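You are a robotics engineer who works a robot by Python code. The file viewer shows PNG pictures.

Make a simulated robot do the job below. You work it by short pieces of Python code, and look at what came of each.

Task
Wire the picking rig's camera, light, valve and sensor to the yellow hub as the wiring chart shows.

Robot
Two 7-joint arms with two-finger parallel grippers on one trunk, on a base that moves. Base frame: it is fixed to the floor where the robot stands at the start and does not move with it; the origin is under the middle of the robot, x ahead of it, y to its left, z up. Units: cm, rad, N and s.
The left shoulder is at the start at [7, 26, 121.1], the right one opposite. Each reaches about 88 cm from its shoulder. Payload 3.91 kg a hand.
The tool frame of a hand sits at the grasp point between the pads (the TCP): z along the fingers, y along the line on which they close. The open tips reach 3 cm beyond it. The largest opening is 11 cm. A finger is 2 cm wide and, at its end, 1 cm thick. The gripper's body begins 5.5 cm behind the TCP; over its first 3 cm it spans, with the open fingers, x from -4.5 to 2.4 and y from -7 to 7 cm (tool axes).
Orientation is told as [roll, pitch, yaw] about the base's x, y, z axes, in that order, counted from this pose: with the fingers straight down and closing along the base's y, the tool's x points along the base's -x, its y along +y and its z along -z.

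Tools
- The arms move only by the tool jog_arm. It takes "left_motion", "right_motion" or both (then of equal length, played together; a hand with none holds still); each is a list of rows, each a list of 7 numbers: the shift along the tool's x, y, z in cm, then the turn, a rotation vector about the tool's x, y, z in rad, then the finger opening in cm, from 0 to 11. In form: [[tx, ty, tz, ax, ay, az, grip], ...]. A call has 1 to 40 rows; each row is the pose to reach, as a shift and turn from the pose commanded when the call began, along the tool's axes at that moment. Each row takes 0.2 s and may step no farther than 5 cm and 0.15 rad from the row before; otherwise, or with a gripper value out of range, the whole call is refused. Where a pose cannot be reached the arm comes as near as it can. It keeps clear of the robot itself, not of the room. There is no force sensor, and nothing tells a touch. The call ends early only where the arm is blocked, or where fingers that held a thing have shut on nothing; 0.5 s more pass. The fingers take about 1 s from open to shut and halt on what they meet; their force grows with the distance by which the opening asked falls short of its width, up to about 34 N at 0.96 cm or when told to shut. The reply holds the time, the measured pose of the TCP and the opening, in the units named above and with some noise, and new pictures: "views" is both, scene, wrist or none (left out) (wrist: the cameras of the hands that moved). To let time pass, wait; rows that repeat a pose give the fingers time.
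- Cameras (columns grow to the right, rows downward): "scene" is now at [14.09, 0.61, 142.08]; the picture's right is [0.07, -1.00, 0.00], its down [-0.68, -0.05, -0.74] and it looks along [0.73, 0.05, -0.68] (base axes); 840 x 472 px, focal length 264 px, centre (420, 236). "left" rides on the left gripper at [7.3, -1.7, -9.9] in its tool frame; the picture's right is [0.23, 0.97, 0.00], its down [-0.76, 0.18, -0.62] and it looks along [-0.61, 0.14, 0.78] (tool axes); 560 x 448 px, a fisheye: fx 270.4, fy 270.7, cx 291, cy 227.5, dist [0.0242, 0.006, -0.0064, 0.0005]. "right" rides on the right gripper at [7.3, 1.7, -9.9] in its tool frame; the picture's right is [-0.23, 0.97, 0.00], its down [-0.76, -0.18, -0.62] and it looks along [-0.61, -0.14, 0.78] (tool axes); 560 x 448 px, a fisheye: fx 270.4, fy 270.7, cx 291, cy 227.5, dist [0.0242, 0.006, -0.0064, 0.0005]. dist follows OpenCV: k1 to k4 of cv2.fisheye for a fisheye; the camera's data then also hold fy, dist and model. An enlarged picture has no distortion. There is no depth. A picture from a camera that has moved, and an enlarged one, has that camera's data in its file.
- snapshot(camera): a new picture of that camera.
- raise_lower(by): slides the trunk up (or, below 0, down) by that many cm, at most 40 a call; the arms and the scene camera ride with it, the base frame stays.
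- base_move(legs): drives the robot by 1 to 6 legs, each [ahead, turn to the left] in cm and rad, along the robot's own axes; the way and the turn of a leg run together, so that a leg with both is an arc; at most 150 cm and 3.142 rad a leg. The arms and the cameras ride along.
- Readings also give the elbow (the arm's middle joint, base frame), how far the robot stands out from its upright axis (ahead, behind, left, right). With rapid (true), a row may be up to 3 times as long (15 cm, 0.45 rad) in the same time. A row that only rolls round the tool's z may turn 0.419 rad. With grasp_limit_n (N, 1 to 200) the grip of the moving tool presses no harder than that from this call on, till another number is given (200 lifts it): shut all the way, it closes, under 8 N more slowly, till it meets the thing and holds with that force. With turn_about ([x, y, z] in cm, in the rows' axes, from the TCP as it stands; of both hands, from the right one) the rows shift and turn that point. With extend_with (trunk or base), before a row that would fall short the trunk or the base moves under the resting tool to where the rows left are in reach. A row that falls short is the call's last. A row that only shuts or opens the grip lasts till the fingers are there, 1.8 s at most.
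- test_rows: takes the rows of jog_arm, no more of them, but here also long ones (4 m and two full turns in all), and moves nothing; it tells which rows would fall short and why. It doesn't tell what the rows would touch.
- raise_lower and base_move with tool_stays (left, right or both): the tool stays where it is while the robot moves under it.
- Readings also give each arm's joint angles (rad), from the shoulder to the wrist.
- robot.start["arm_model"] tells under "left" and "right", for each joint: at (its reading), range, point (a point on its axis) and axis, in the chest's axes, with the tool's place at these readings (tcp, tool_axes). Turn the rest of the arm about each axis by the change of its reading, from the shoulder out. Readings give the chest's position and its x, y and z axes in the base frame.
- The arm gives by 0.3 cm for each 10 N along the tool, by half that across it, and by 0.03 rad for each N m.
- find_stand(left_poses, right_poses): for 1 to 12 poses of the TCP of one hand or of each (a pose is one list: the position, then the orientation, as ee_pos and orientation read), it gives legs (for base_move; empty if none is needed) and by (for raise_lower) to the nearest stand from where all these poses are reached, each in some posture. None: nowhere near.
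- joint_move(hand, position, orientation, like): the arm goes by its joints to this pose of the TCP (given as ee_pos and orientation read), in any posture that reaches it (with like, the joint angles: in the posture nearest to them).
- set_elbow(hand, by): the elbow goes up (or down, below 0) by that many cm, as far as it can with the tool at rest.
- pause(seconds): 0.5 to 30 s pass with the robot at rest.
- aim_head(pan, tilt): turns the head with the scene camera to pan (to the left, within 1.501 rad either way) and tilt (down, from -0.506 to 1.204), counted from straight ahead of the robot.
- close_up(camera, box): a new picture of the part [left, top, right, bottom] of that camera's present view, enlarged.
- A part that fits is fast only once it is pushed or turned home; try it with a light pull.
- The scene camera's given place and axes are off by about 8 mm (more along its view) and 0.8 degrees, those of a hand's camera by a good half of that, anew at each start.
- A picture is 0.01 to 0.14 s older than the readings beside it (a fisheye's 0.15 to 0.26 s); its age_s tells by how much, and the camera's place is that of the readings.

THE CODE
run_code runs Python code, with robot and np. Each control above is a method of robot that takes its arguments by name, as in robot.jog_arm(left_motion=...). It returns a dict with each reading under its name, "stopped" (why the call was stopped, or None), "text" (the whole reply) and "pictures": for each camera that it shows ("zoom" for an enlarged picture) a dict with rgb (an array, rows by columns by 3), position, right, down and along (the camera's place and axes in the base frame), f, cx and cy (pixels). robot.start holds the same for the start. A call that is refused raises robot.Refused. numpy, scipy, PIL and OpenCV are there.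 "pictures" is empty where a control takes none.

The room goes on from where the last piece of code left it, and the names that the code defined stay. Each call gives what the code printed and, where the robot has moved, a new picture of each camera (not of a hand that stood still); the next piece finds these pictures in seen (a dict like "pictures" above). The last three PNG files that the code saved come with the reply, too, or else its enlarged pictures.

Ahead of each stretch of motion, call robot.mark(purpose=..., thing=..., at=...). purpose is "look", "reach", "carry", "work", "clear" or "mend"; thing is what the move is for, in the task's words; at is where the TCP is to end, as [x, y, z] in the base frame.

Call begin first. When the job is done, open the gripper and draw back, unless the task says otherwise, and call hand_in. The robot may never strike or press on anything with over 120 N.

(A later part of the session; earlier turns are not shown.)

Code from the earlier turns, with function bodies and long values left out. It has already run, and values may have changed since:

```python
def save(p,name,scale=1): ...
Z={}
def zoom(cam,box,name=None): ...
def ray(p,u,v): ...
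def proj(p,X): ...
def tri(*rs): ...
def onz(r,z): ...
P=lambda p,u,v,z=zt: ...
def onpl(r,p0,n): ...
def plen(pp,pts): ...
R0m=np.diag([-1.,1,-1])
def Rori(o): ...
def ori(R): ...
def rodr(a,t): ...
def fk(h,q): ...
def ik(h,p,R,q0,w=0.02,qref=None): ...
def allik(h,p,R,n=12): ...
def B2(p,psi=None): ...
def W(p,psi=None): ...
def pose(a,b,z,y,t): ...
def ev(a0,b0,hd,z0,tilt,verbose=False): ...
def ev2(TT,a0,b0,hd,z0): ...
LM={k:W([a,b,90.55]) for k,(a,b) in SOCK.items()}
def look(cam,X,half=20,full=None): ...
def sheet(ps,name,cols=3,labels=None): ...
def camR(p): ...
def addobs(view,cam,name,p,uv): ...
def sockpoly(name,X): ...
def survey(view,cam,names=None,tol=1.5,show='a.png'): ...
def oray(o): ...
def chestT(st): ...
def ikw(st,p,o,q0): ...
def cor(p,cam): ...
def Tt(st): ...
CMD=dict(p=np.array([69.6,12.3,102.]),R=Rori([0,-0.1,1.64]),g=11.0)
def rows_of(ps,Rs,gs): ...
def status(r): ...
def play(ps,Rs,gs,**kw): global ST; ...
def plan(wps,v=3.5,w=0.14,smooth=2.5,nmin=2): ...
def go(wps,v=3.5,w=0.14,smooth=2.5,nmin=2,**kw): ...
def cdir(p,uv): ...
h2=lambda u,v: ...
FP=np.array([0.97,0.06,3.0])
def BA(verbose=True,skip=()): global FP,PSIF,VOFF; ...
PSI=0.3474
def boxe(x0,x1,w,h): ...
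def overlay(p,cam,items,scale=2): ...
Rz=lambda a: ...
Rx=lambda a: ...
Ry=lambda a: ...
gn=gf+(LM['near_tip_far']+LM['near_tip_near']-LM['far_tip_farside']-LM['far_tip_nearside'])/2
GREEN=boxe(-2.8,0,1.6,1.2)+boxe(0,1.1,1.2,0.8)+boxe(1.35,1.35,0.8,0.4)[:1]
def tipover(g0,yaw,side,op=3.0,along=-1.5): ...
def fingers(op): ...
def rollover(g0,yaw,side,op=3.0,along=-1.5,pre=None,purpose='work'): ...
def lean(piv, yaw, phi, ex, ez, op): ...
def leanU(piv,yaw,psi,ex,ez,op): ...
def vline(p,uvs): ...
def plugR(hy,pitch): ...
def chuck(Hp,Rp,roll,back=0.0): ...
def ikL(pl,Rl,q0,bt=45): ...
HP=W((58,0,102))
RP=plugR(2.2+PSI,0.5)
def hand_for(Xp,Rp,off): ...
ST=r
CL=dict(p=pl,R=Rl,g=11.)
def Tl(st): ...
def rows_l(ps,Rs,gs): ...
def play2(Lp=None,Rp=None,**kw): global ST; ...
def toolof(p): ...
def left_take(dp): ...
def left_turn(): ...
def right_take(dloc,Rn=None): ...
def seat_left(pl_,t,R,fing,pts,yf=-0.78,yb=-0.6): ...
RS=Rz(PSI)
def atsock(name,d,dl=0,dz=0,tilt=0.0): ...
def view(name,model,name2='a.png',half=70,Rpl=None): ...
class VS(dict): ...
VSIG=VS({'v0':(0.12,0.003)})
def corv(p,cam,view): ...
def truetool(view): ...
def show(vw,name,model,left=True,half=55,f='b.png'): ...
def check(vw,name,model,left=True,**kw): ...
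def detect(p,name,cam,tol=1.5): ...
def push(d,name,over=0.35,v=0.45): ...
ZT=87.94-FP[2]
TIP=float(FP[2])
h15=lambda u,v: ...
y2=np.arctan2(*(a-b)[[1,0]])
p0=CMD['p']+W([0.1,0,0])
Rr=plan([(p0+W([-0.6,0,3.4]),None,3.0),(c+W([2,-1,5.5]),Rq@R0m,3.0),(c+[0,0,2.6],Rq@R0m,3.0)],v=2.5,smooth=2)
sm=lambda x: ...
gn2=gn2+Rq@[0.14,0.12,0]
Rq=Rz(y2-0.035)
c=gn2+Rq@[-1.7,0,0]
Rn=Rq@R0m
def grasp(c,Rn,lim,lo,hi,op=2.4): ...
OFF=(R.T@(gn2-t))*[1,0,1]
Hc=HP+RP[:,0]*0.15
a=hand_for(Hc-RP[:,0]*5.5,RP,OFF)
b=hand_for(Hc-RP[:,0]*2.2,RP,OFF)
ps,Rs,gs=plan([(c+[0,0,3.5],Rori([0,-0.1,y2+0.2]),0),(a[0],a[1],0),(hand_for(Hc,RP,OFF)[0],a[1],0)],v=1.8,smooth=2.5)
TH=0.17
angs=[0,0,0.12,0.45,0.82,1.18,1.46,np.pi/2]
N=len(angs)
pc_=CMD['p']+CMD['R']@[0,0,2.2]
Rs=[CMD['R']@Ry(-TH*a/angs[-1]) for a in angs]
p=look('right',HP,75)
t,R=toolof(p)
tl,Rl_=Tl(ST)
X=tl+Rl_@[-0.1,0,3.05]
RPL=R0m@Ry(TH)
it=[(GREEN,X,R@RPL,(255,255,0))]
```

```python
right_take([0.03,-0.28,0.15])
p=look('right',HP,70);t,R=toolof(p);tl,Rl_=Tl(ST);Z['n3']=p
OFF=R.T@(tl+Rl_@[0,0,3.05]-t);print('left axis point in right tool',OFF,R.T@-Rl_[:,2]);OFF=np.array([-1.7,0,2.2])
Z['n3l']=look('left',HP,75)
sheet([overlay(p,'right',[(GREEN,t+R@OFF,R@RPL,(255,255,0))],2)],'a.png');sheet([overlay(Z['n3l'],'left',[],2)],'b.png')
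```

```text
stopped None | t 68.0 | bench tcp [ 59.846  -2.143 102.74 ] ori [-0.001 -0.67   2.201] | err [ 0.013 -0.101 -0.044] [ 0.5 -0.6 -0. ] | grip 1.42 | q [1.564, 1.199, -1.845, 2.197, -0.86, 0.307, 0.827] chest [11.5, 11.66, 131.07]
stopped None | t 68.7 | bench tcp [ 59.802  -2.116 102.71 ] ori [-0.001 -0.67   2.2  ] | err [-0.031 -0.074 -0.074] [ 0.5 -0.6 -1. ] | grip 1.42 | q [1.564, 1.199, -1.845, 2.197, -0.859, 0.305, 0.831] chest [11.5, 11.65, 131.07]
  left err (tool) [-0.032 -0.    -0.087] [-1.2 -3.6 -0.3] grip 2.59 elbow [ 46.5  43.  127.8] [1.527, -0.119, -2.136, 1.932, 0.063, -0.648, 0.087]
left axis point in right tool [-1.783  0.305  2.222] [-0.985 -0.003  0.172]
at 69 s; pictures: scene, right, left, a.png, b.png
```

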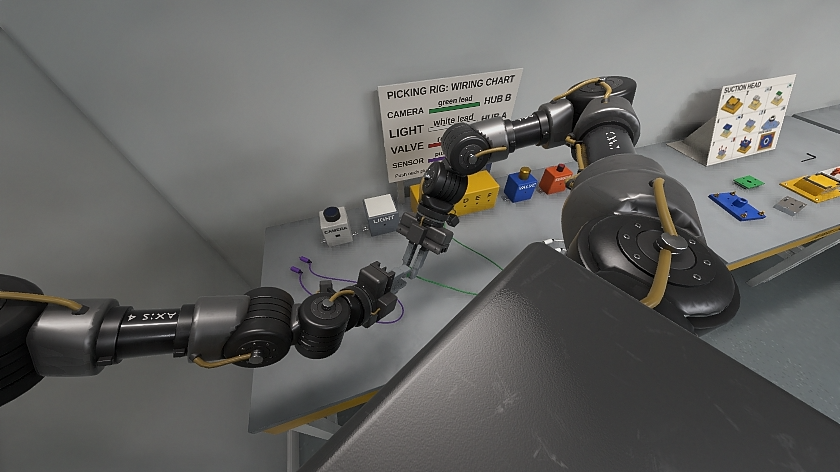

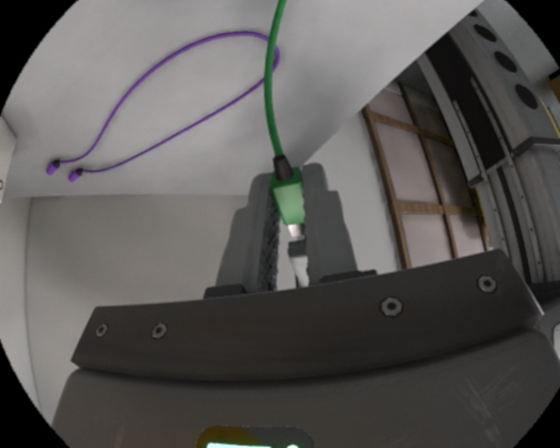

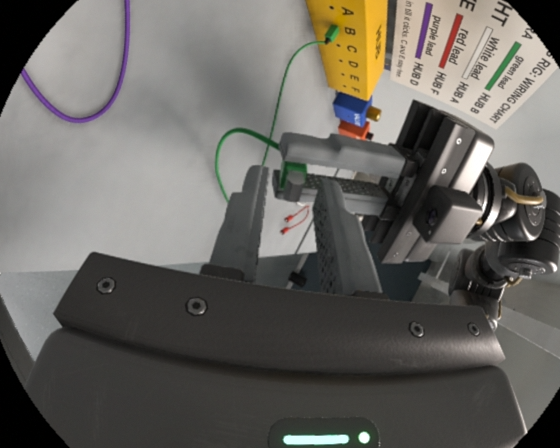

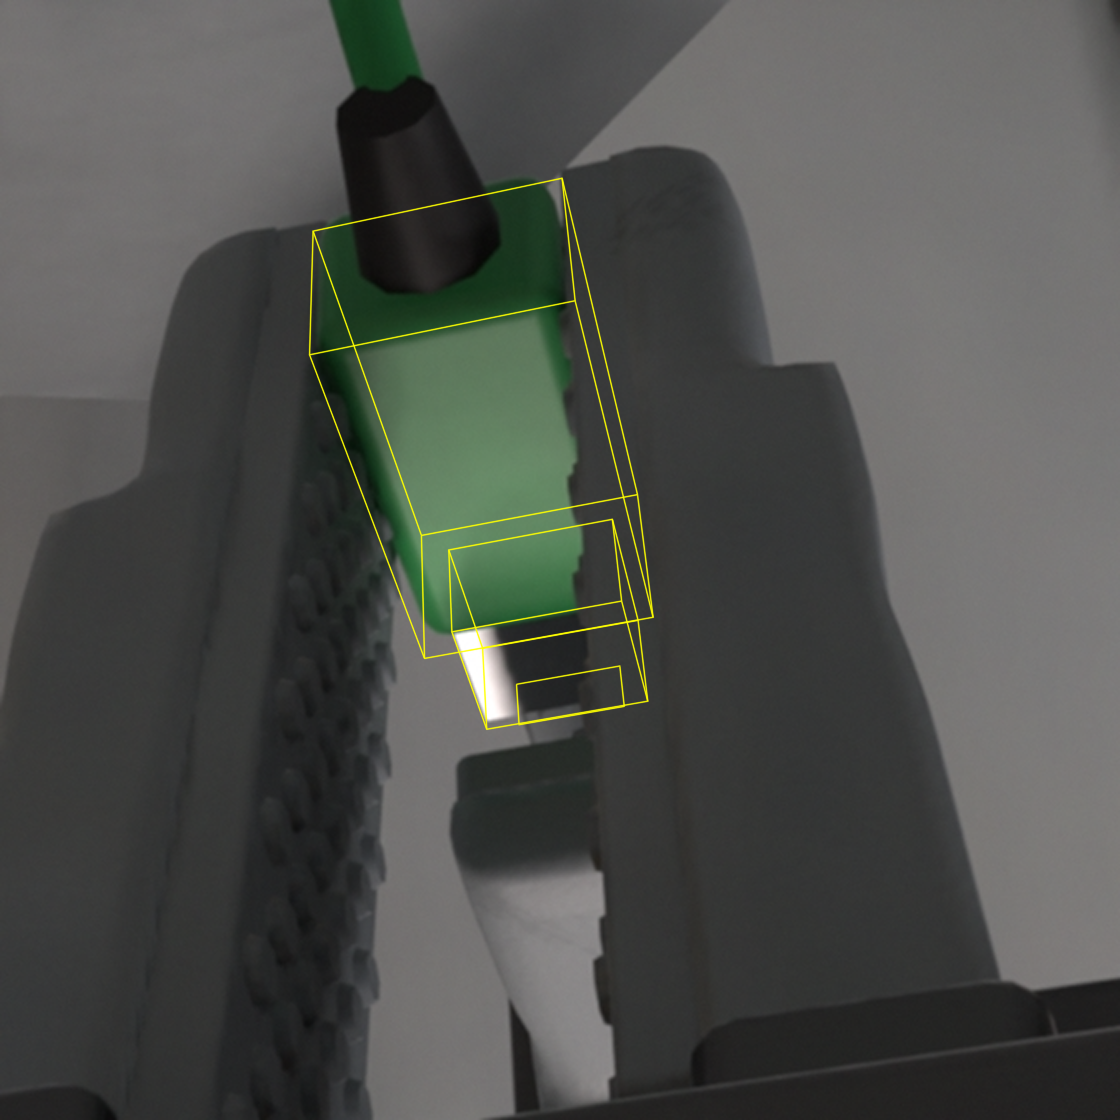

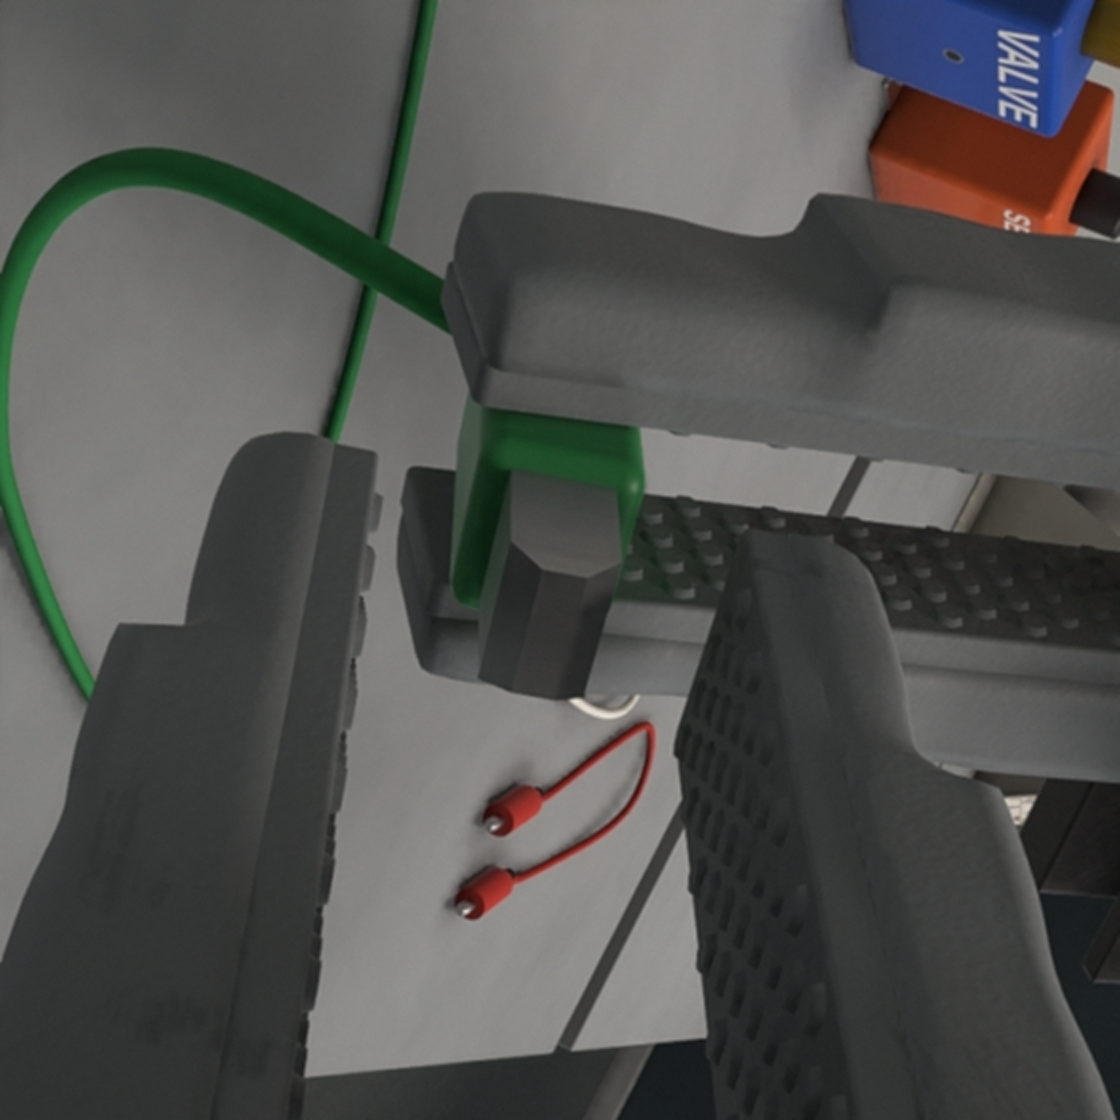

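```python
s_=np.array(seat_left(Z['n3l'],t,R,(474,402),[(509,541),(621,564),(541,571),(587,577),(512,471),(616,487)]));print(s_)
F=np.array([-0.97,0,FP[2]]);s_=F+(s_-F)/1.07
mid=(s_[0]+s_[1])/2;print('origin',mid-1.1*RPL[:,0],'slope',np.arctan2(*((s_[0]+s_[1]-s_[4]-s_[5])[[2,0]]*[1,-1])))
OFF=np.array([-1.64,0,2.19])
def atsock(name,d,dl=0,dz=0):
    Rh=RS@RPL.T;return LM[name]+W([-d,dl,dz])-Rh@OFF,Rh,0
pre=atsock('cam',2.0);print(ori(pre[1]))
wp=[(CMD['p']-RP[:,0]*3.5,None,0),(W([73,-1,98]),Rori([0,-0.3,PSI+1.2]),0),(W([79,12,94]),Rori([0,-0.17,PSI+0.3]),0),pre]
pln=plan(wp,v=2.5)
r=robot.test_rows(right_motion=rows_of(pln[0]+[atsock('cam',-0.9)[0]],pln[1]+[pre[1]],pln[2]+[0]));print(r['text'])
assert r['text'].startswith('every')
robot.mark(purpose='carry',thing='green lead: plug to the camera',at=[float(x) for x in atsock('cam',0)[0]])
play(*pln)
d=check('v16','cam',GREEN,left=False)
t,R=truetool('v16')
sheet([overlay(look('scene',LM['cam']+W([-2,0,0]),25),'scene',[(GREEN,t+R@OFF,R@RPL,(255,255,0))],1.5)],'c.png')
```

```text
[[-2.772 -0.6    2.774]
 [-2.909 -0.6    1.959]
 [-3.143 -0.6    2.602]
 [-3.151 -0.6    2.264]
 [-1.688 -0.6    2.573]
 [-1.726 -0.6    1.746]]
origin [-1.634 -0.561  2.209] slope 0.18098302346101355
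[ 0.    -0.17   0.347]
every row is in reach
stopped None | t 73.4 | bench tcp [82.261 14.617 91.57 ] ori [-0.002 -0.174  0.003] | err [-0.043 -0.084  0.027] [-2.  -4.   2.3] | grip 1.42 | q [1.422, 0.309, -1.798, 1.093, -1.21, -0.168, 2.808] chest [11.43, 11.69, 131.02]
['light 0.08', 'A 0.15', 'C 0.12'] None
psi 0.3483 rms 0.34 worst [('v12', 'right', 'C', 1.2), ('v3', 'right', 'B', 1.1), ('v5', 'right', 'B', 1.1)]
right cal [-0.015  0.032  0.795] [-2.612 -2.127 -2.09 ] sd [0.025 0.076 0.09 ] [1.907 1.531 1.485] finger [0.983 0.119 2.869] [0.014 0.021 0.12 ] 0.89 B [ 86.266 -19.609  89.634]
plug origin - socket (bench axes) [-1.861 -0.064 -0.008] plug ori [-0.004 -0.002  0.001]
at 73 s; pictures: scene, right, b.png, c.png
```

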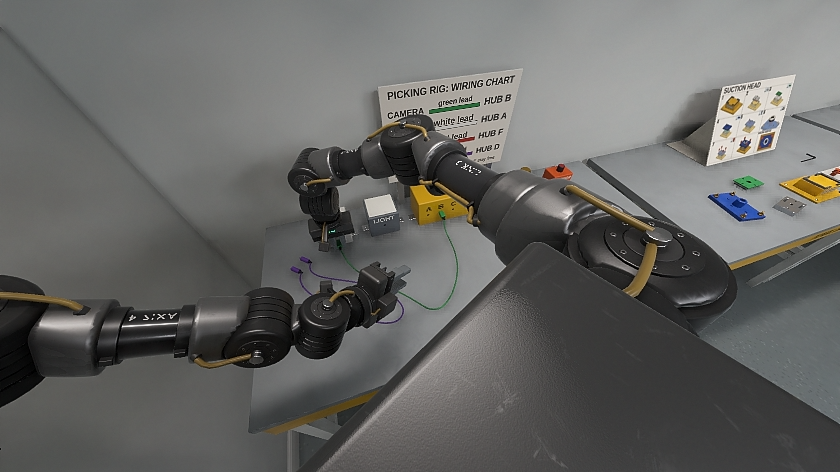

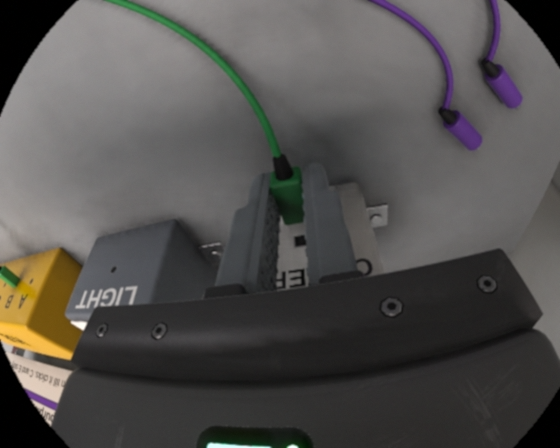

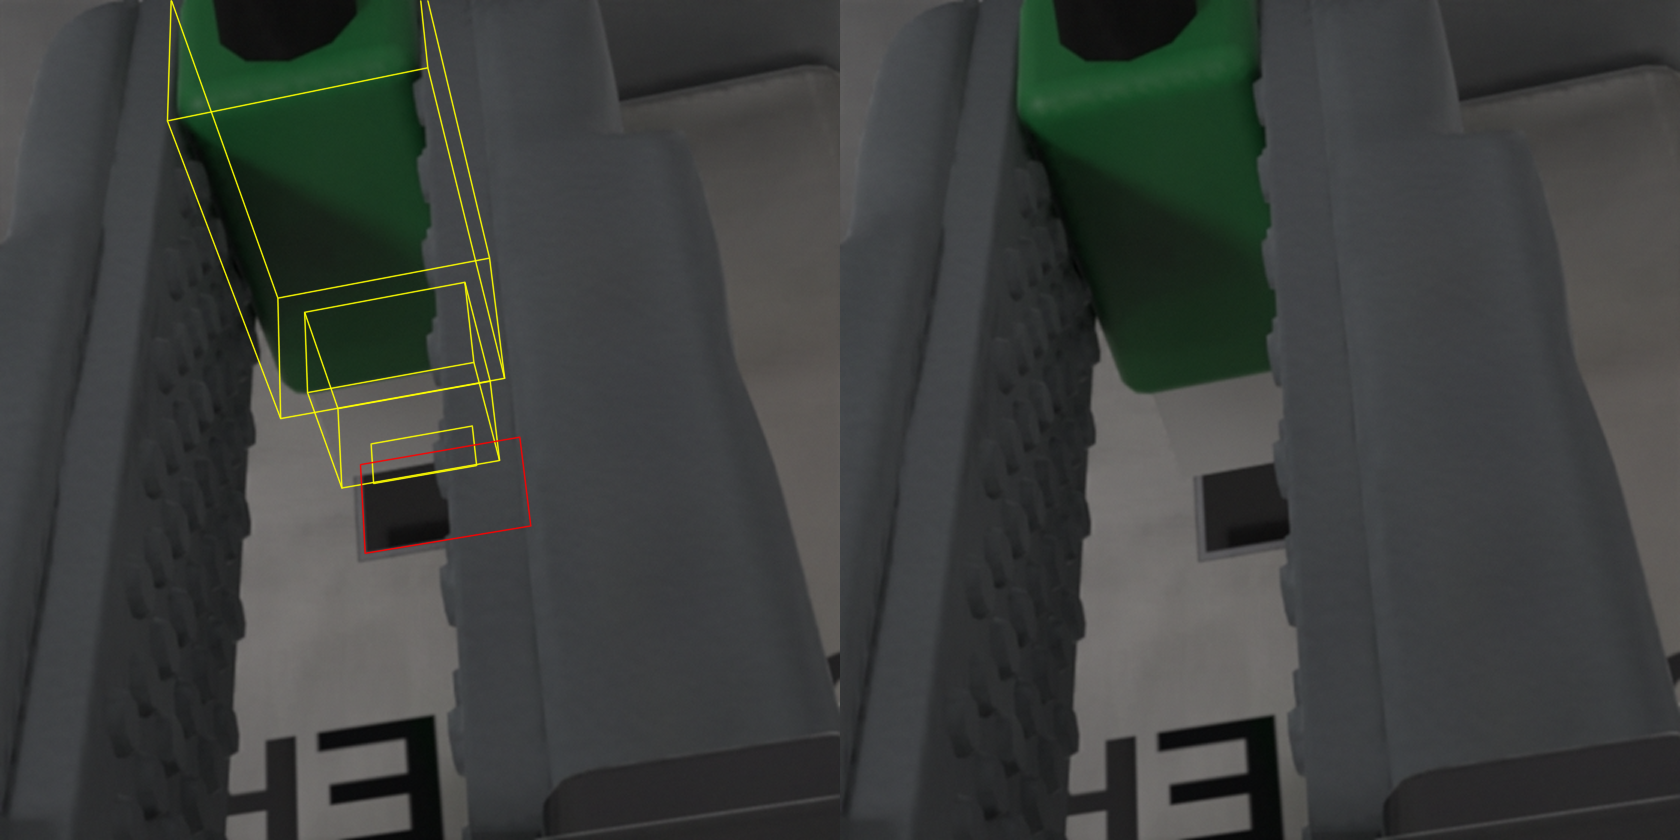

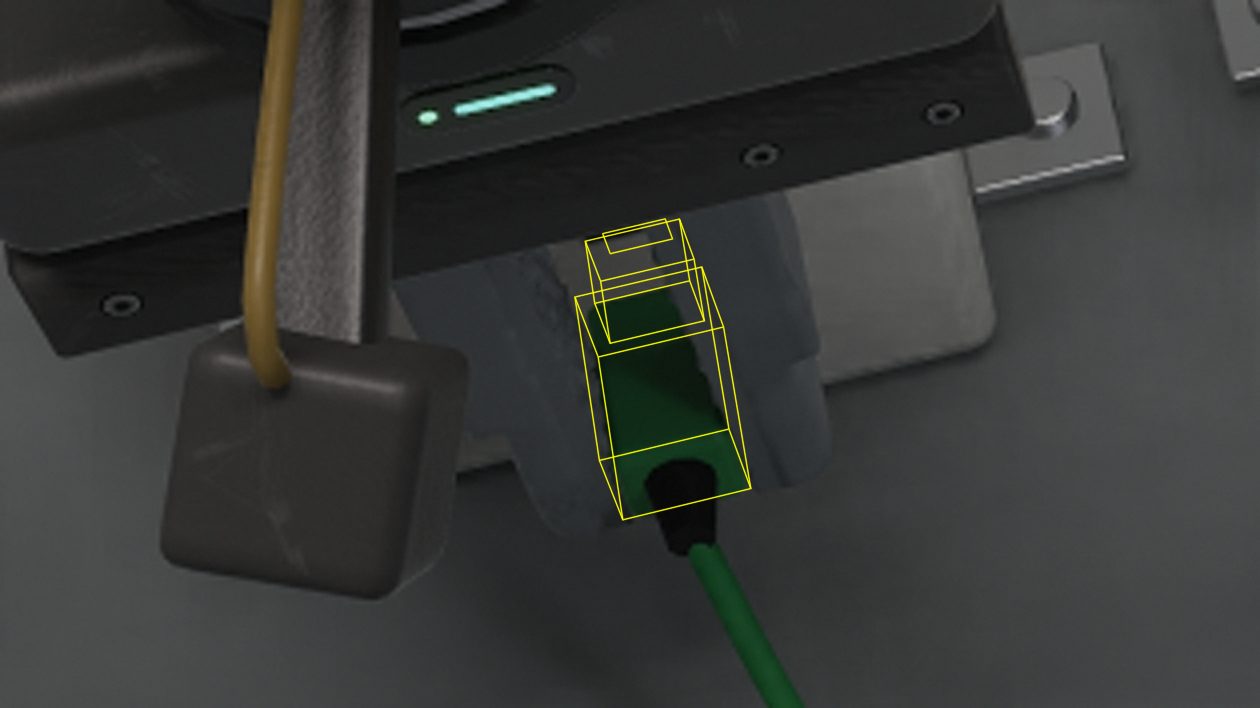

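```python
OFF=OFF+[0.03,0,0.07]
Z['p16']=look('right',W([81,26.5,85.9]),60)
push(np.array([-1.89,-0.06,-0.06]),'green lead: push its plug into the camera',over=0.7)
VSIG['v17']=(0.15,0.006)
d=check('v17','cam',GREEN,left=False,half=45)
```

```text
stopped None | t 75.2 | bench tcp [84.408 14.733 91.68 ] ori [-0.004 -0.158  0.004] | err [-0.485 -0.028  0.077] [-4.  12.   2.9] | grip 1.41 | q [1.422, 0.262, -1.815, 0.929, -1.197, -0.094, 2.7] chest [11.31, 11.51, 131.06]
['light 0.07', 'A 0.09'] None
psi 0.348 rms 0.34 worst [('v12', 'right', 'C', 1.2), ('v3', 'right', 'B', 1.1), ('v5', 'right', 'B', 1.1)]
right cal [-0.014  0.033  0.791] [-2.701 -2.239 -1.98 ] sd [0.025 0.076 0.089] [1.895 1.509 1.473] finger [0.983 0.119 2.866] [0.014 0.021 0.12 ] 0.92 B [ 86.269 -19.612  89.639]
plug origin - socket (bench axes) [ 0.047 -0.017 -0.087] plug ori [-0.006  0.012  0.003]
at 75 s; pictures: scene, right, b.png
```

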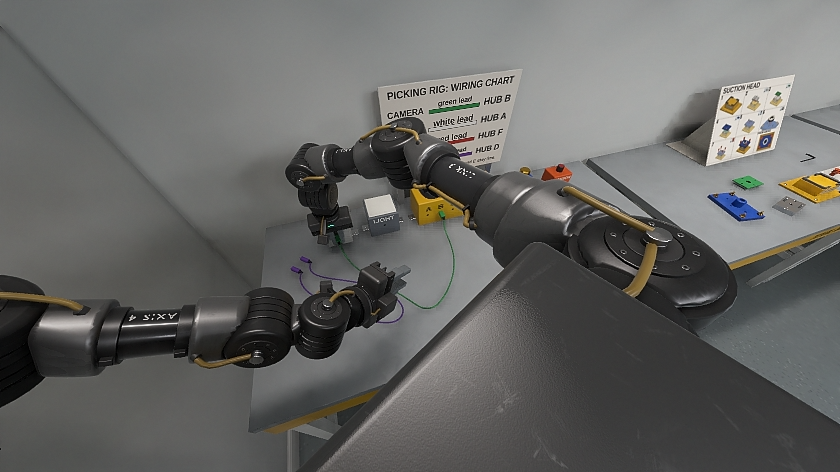

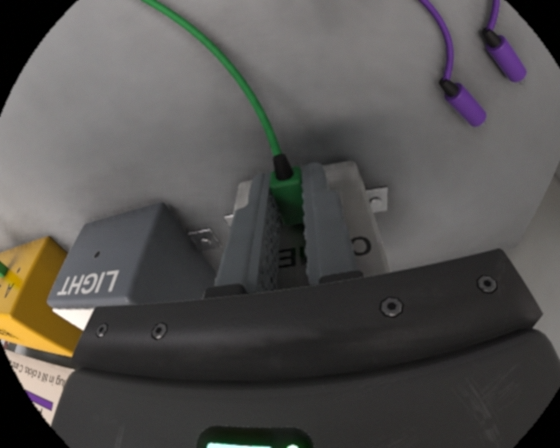

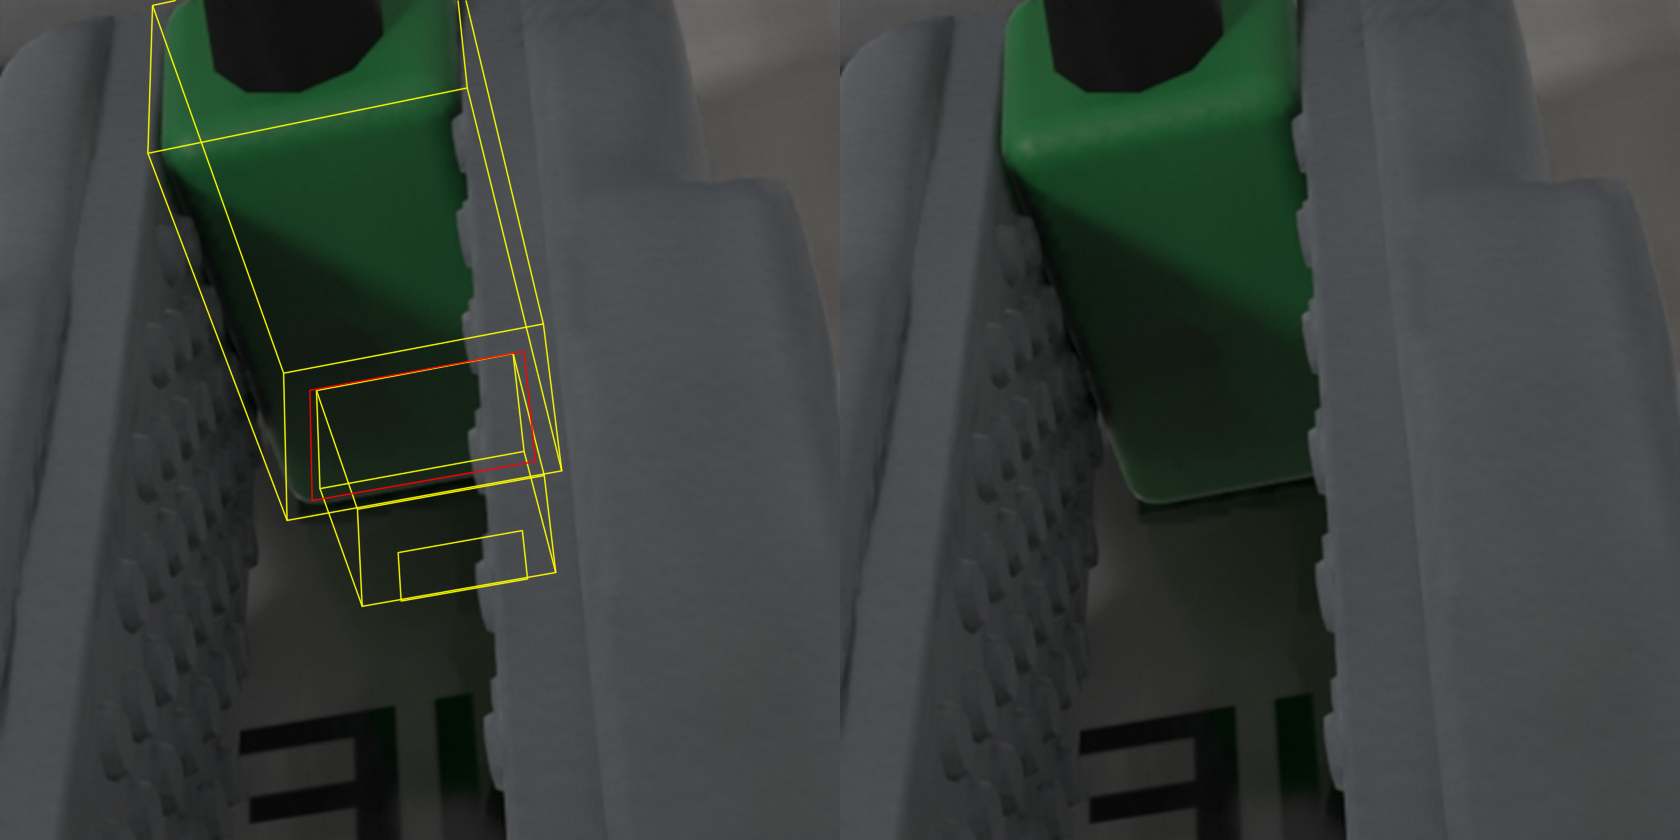

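```python
go([(CMD['p']+W([0.3,0,0.0]),None,0)],v=0.3,smooth=1)
VSIG['v18']=(0.15,0.006)
d=check('v18','cam',GREEN,left=False,half=45)
```

```text
stopped None | t 75.9 | bench tcp [84.434 14.745 91.69 ] ori [-0.006 -0.156  0.006] | err [-0.759 -0.016  0.087] [-6.  14.   4.6] | grip 1.41 | q [1.421, 0.257, -1.817, 0.911, -1.197, -0.084, 2.69] chest [11.28, 11.47, 131.35]
['light 0.07', 'A 0.12'] None
psi 0.3481 rms 0.33 worst [('v12', 'right', 'C', 1.2), ('v3', 'right', 'B', 1.1), ('v5', 'right', 'B', 1.1)]
right cal [-0.014  0.035  0.791] [-2.663 -2.251 -2.01 ] sd [0.025 0.075 0.089] [1.885 1.49  1.462] finger [0.983 0.119 2.864] [0.014 0.021 0.12 ] 0.91 B [ 86.273 -19.61   89.635]
plug origin - socket (bench axes) [ 0.095  0.072 -0.018] plug ori [-0.006  0.014  0.004]
at 76 s; pictures: scene, b.png
```

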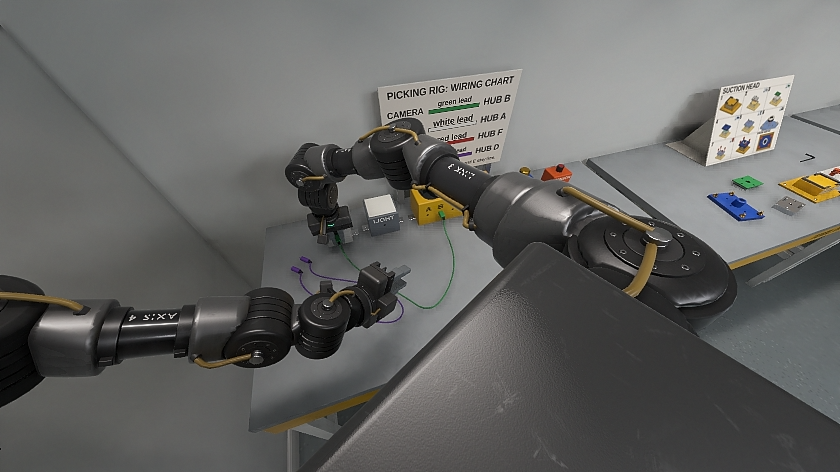

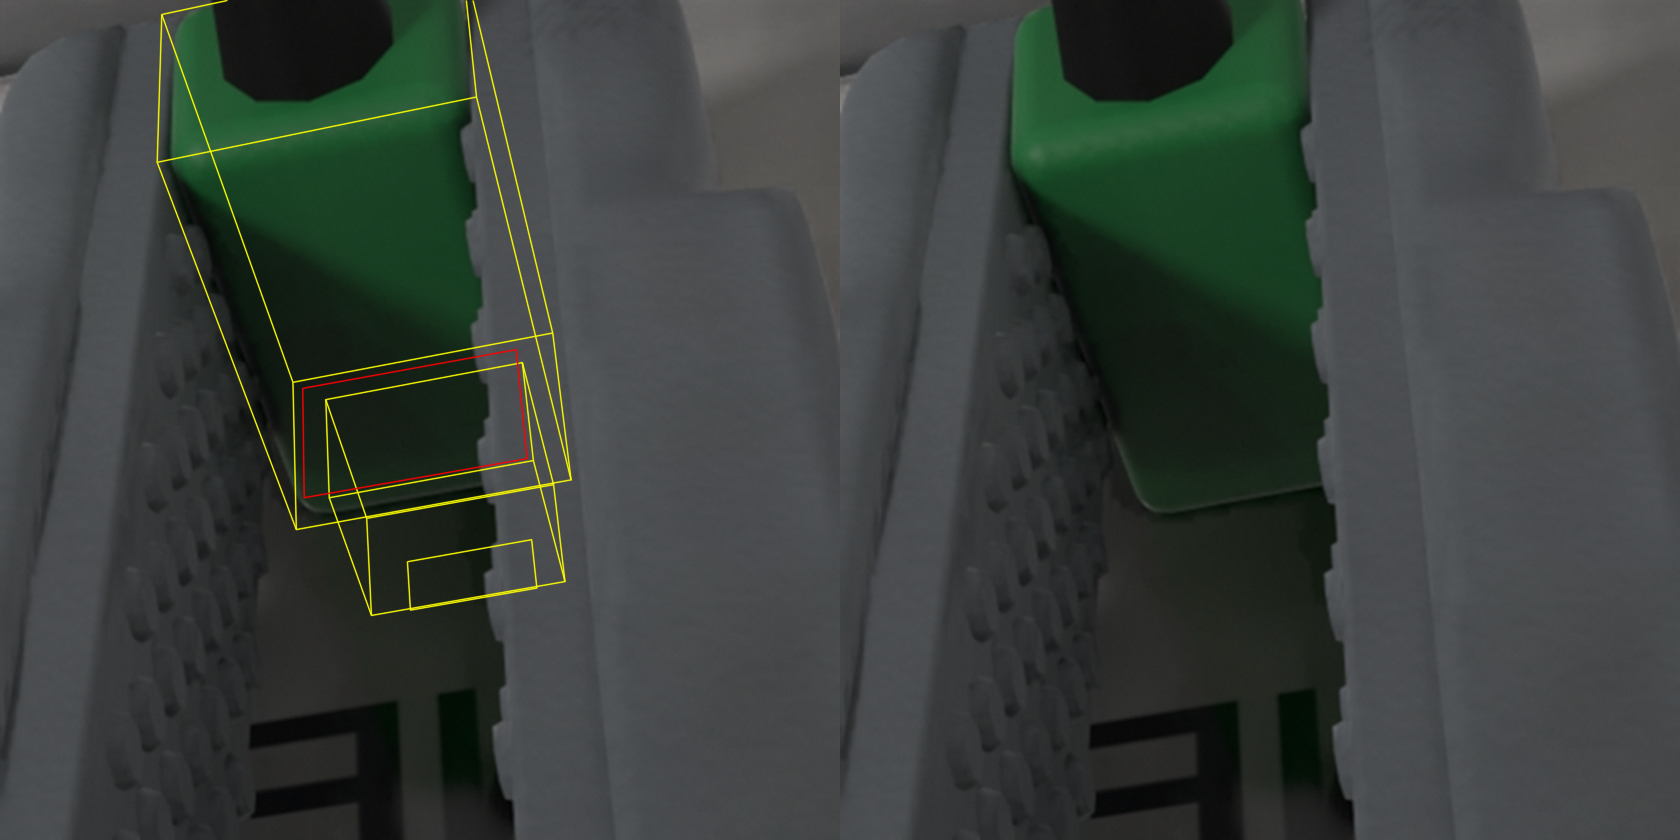

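```python
robot.mark(purpose='work',thing='green lead: light pull at the camera',at=[float(x) for x in CMD['p']+W([-1.12,0,0])])
go([(CMD['p']+W([-1.12,0,0]),None,0)],v=0.5,smooth=1)
VSIG['v19']=(0.15,0.006)
d=check('v19','cam',GREEN,left=False,half=45)
TIP=float(FP[2]);ZT=87.94-TIP
ph=cor(Z['r_redwhite'],'right')
for nm,pts_ in[('w1',[(450,215),(435,222),(392,241),(381,247)]),('w2',[(491,257),(477,264),(434,281),(424,287)]),('r1',[(207,196),(174,245)]),('r2',[(135,166),(103,219)])]:
    q=B2(np.array([P(ph,*uv,ZT+0.8) for uv in pts_]));dd=q[0]-q[-1];print(nm,q[:,:2].round(2).tolist(),np.arctan2(dd[1],dd[0]).round(3))
save(Z['p16'],'a.png',2)
print(survey('v19','left',tol=1.2,show=None));BA(False)
Z['wl']=look('left',W([58,-54,85.9]),40);save(Z['wl'],'c.png',1.5)
```

```text
stopped None | t 76.8 | bench tcp [84.38  14.743 91.64 ] ori [-0.002 -0.175  0.002] | err [ 0.307 -0.018  0.037] [-2.  -5.   1.3] | grip 1.41 | q [1.421, 0.278, -1.805, 0.974, -1.197, -0.131, 2.728] chest [11.65, 11.64, 131.16]
['light 0.09', 'A 0.10'] None
psi 0.3479 rms 0.33 worst [('v12', 'right', 'C', 1.2), ('v3', 'right', 'B', 1.1), ('v5', 'right', 'B', 1.1)]
right cal [-0.012  0.036  0.788] [-2.74  -2.368 -1.95 ] sd [0.024 0.075 0.089] [1.877 1.473 1.451] finger [0.983 0.119 2.86 ] [0.014 0.021 0.12 ] 0.92 B [ 86.277 -19.612  89.638]
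plug origin - socket (bench axes) [ 0.108  0.066 -0.036] plug ori [-0.006 -0.004  0.001]
w1 [[62.03, -46.7], [62.05, -47.66], [62.06, -50.45], [62.13, -51.22]] 1.594
w2 [[66.1, -46.6], [66.18, -47.55], [66.1, -50.33], [66.23, -51.09]] 1.6
r1 [[53.87, -56.65], [55.86, -60.63]] 2.035
r2 [[50.15, -58.33], [52.21, -62.46]] 2.035
['A 0.04', 'C 0.03', 'D 0.03', 'E 0.03', 'F 0.06', 'valve 0.10', 'sens 0.11']
psi 0.348 rms 0.33 worst [('v12', 'right', 'C', 1.2), ('v3', 'right', 'B', 1.1), ('v5', 'right', 'B', 1.1)]
right cal [-0.013  0.036  0.788] [-2.725 -2.353 -1.96 ] sd [0.024 0.075 0.089] [1.875 1.471 1.45 ] finger [0.983 0.119 2.86 ] [0.014 0.021 0.12 ] 0.92 B [ 86.277 -19.612  89.638]
at 77 s; pictures: scene, left, b.png, a.png, c.png
```

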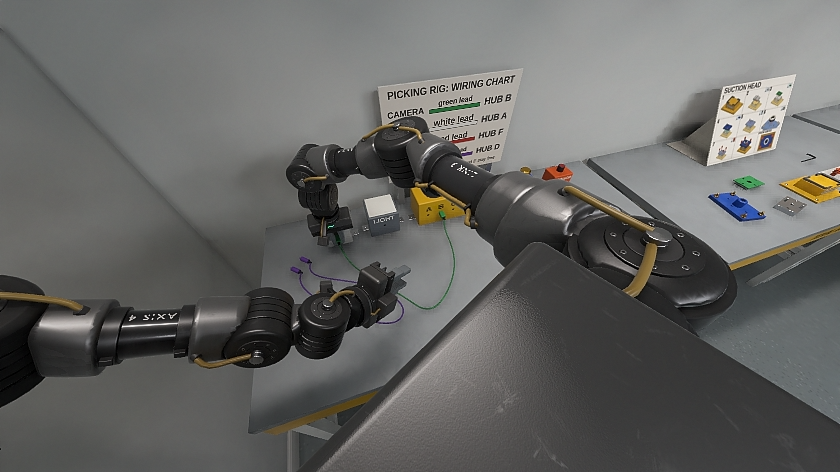

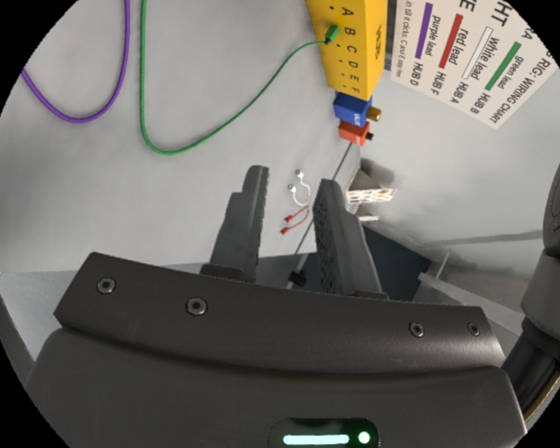

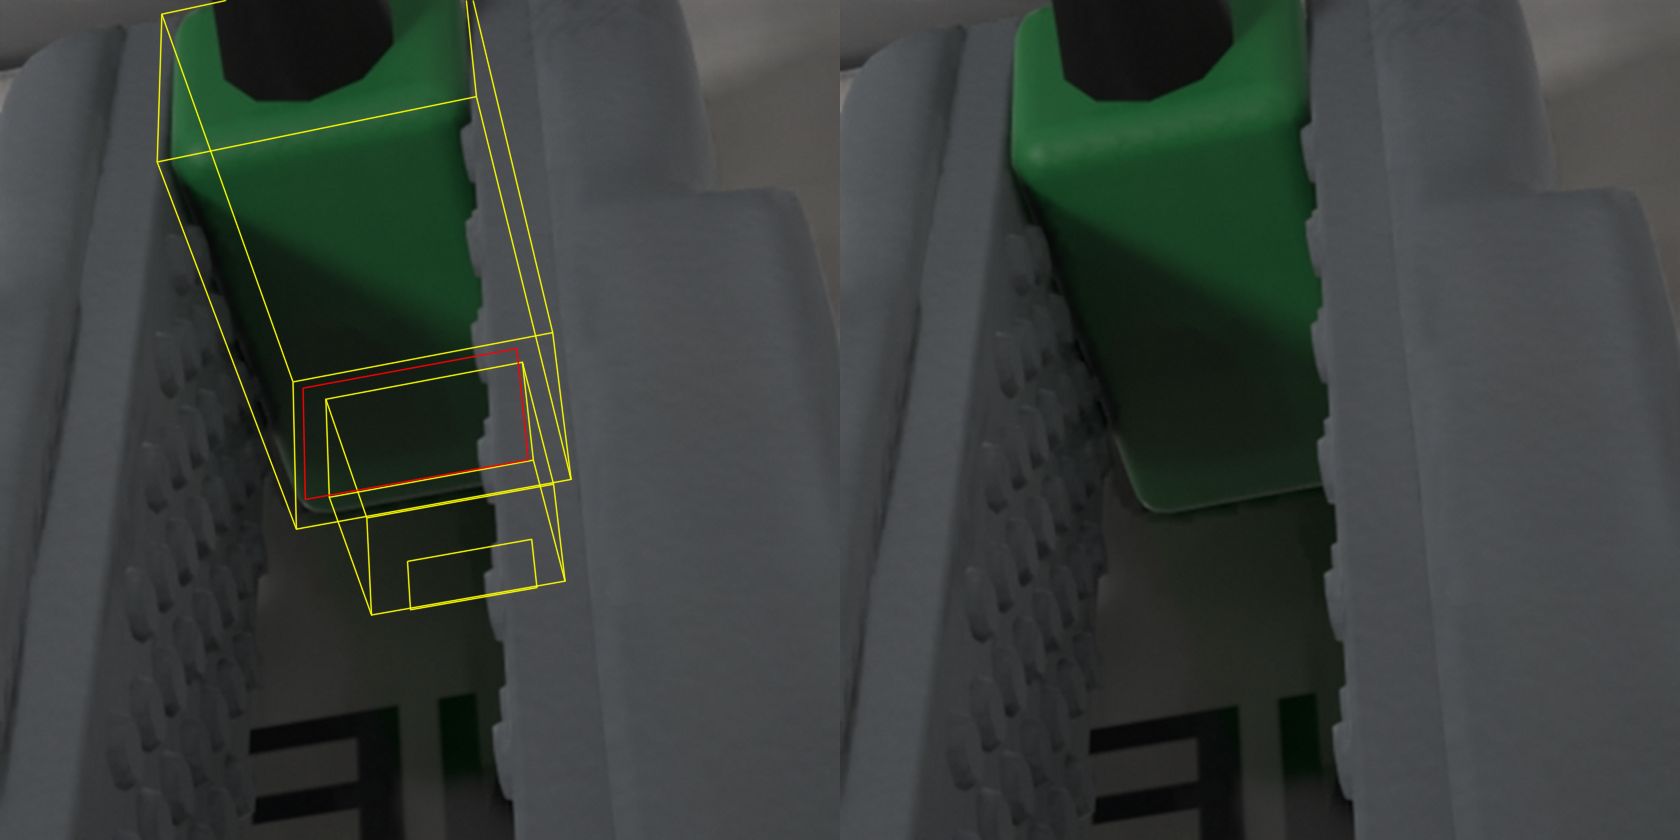

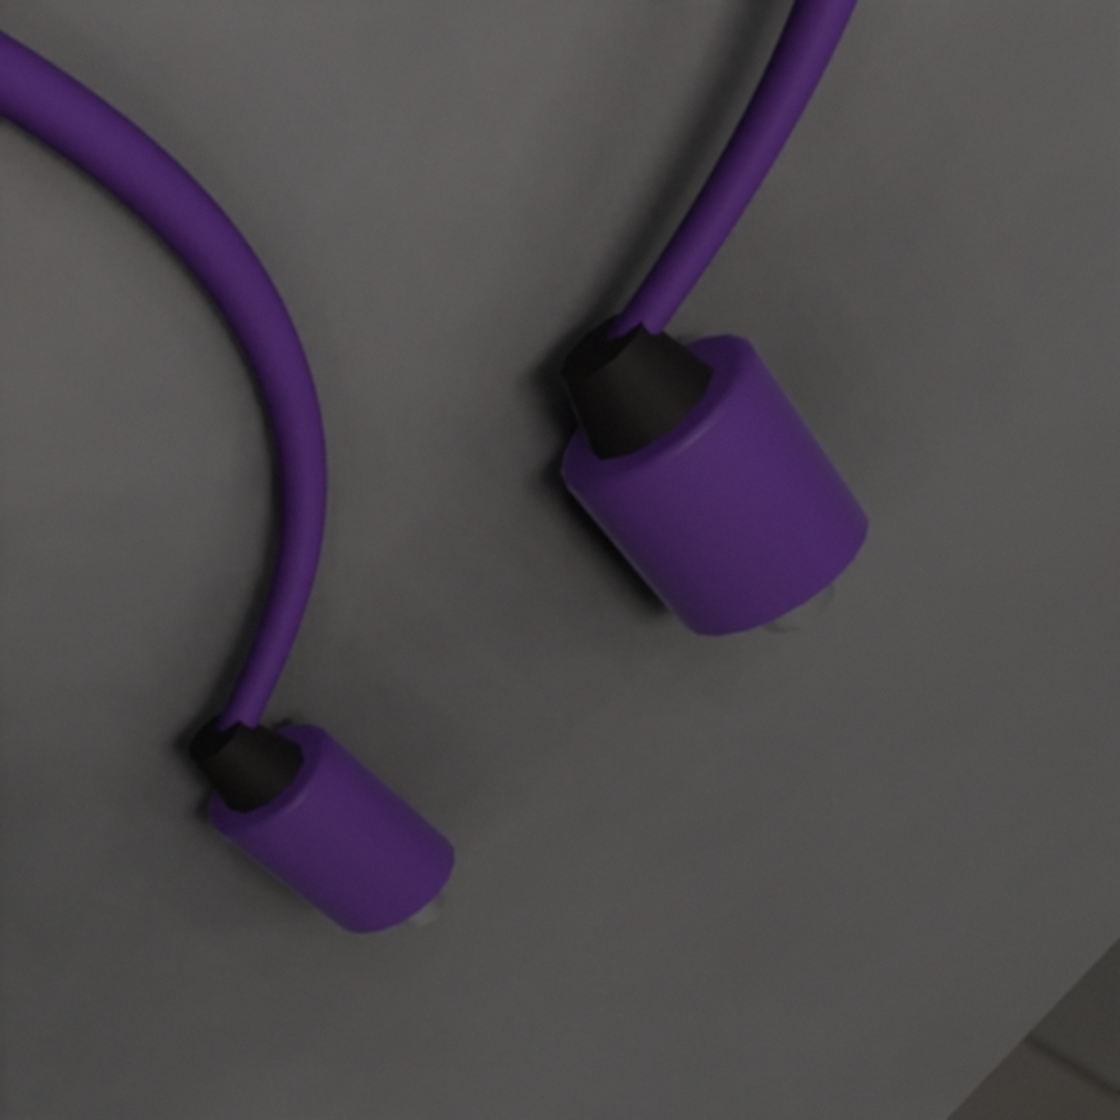

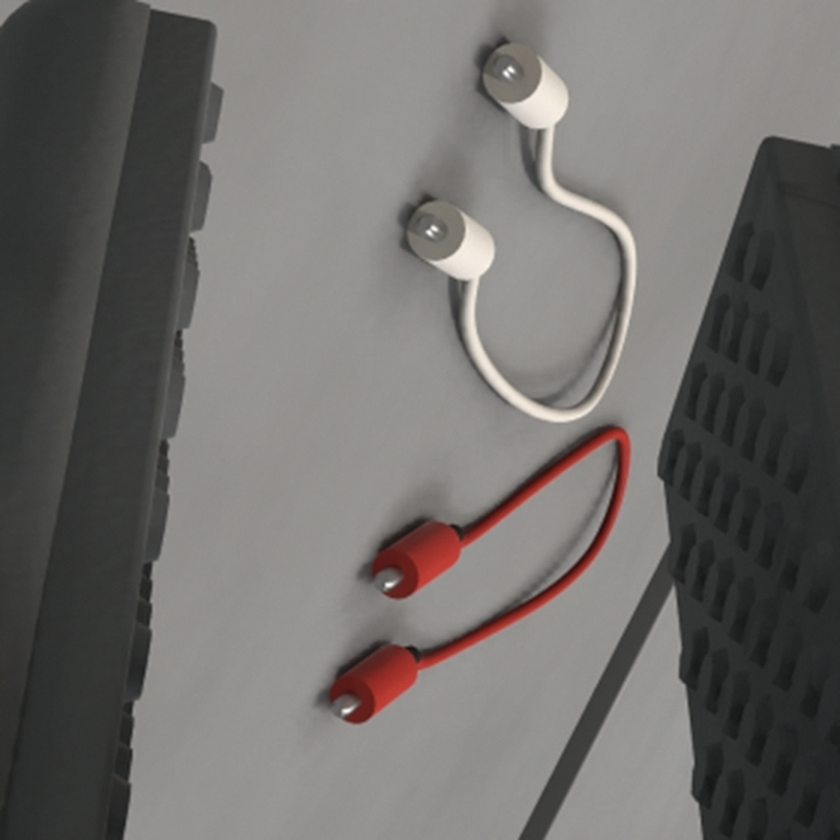

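```python
def release(name,fwd=0.2):
    p0=CMD['p']+W([fwd,0,0]);robot.mark(purpose='clear',thing=name,at=[float(x) for x in p0]);play([p0],[CMD['R']],[3.0]);return p0
p0=release('green lead at the camera',0.25)
w2=W([66.15,-47.55,ZT+0.85]);Rq=Rz(PSI+1.59);c=w2+Rq@[-1.6,0,0];c[2]=ZT+TIP+0.25
robot.mark(purpose='reach',thing='white lead',at=[float(x) for x in c])
go([(p0+W([-1.0,0,3.4]),None,3.0),(W([78,6,98]),Rori([0,-0.12,PSI+0.25]),3.0),(W([72,-25,98]),Rori([0,0,PSI+1.1]),3.0),(c+W([0.5,2,6]),Rq@R0m,3.0),(c+[0,0,2.8],Rq@R0m,3.0)],v=3.8,smooth=2)
print(survey('v20','right',tol=0.7,show=None),survey('v20','left',tol=1.2,show=None));BA(False)
def ring(x,r,n=32): return np.array([[x,r*np.cos(a),r*np.sin(a)] for a in np.linspace(0,2*np.pi,n+1)])
def roundmodel(r=0.85,L=2.8,rp=0.275,lp=0.95): return [ring(0,r),ring(-L,r),ring(0,rp),ring(lp-0.2,rp),ring(lp,rp-0.16),np.array([[-L-1,0,0],[lp,0,0]])]
ROUND=roundmodel()
w1=W([62.1,-47.65,ZT+0.85])
Z['w20']=look('right',(w1+w2)/2+Rq@[-1,0,0],65)
it=[(ROUND,w2,Rq,(255,255,0)),(ROUND,w1,Rq,(255,255,0))]
sheet([overlay(corv(Z['w20'],'right','v20'),'right',it,2)],'a.png')
Z['w20l']=look('left',(w1+w2)/2,22);sheet([overlay(corv(Z['w20l'],'left','v20'),'left',it,2)],'b.png')
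```

```text
stopped None | t 77.6 | bench tcp [84.409 14.765 91.45 ] ori [-0.002 -0.169  0.001] | err [ 0.086  0.004 -0.153] [-2.   1.   0.3] | grip 2.98 | q [1.421, 0.271, -1.805, 0.951, -1.196, -0.115, 2.716] chest [11.63, 11.68, 131.19]
stopped None | t 82.5 | bench tcp [ 66.195 -49.078  90.92 ] ori [0.    0.001 1.591] | err [ 0.015  0.071 -0.07 ] [-1.  -0.   0.6] | grip 2.98 | q [1.573, 1.716, -2.121, 1.459, -1.026, 0.056, 0.183] chest [11.63, 11.63, 131.14]
['valve 0.05'] ['A 0.05', 'C 0.01', 'D 0.06', 'E 0.05', 'F 0.05', 'valve 0.05', 'sens 0.14']
psi 0.348 rms 0.33 worst [('v12', 'right', 'C', 1.2), ('v3', 'right', 'B', 1.2), ('v5', 'right', 'B', 1.1)]
right cal [-0.015  0.021  0.799] [-2.998 -2.139 -1.958] sd [0.024 0.072 0.088] [1.852 1.426 1.381] finger [0.983 0.119 2.878] [0.014 0.021 0.115] 0.91 B [ 86.264 -19.595  89.644]
at 82 s; pictures: scene, right, a.png, b.png
```

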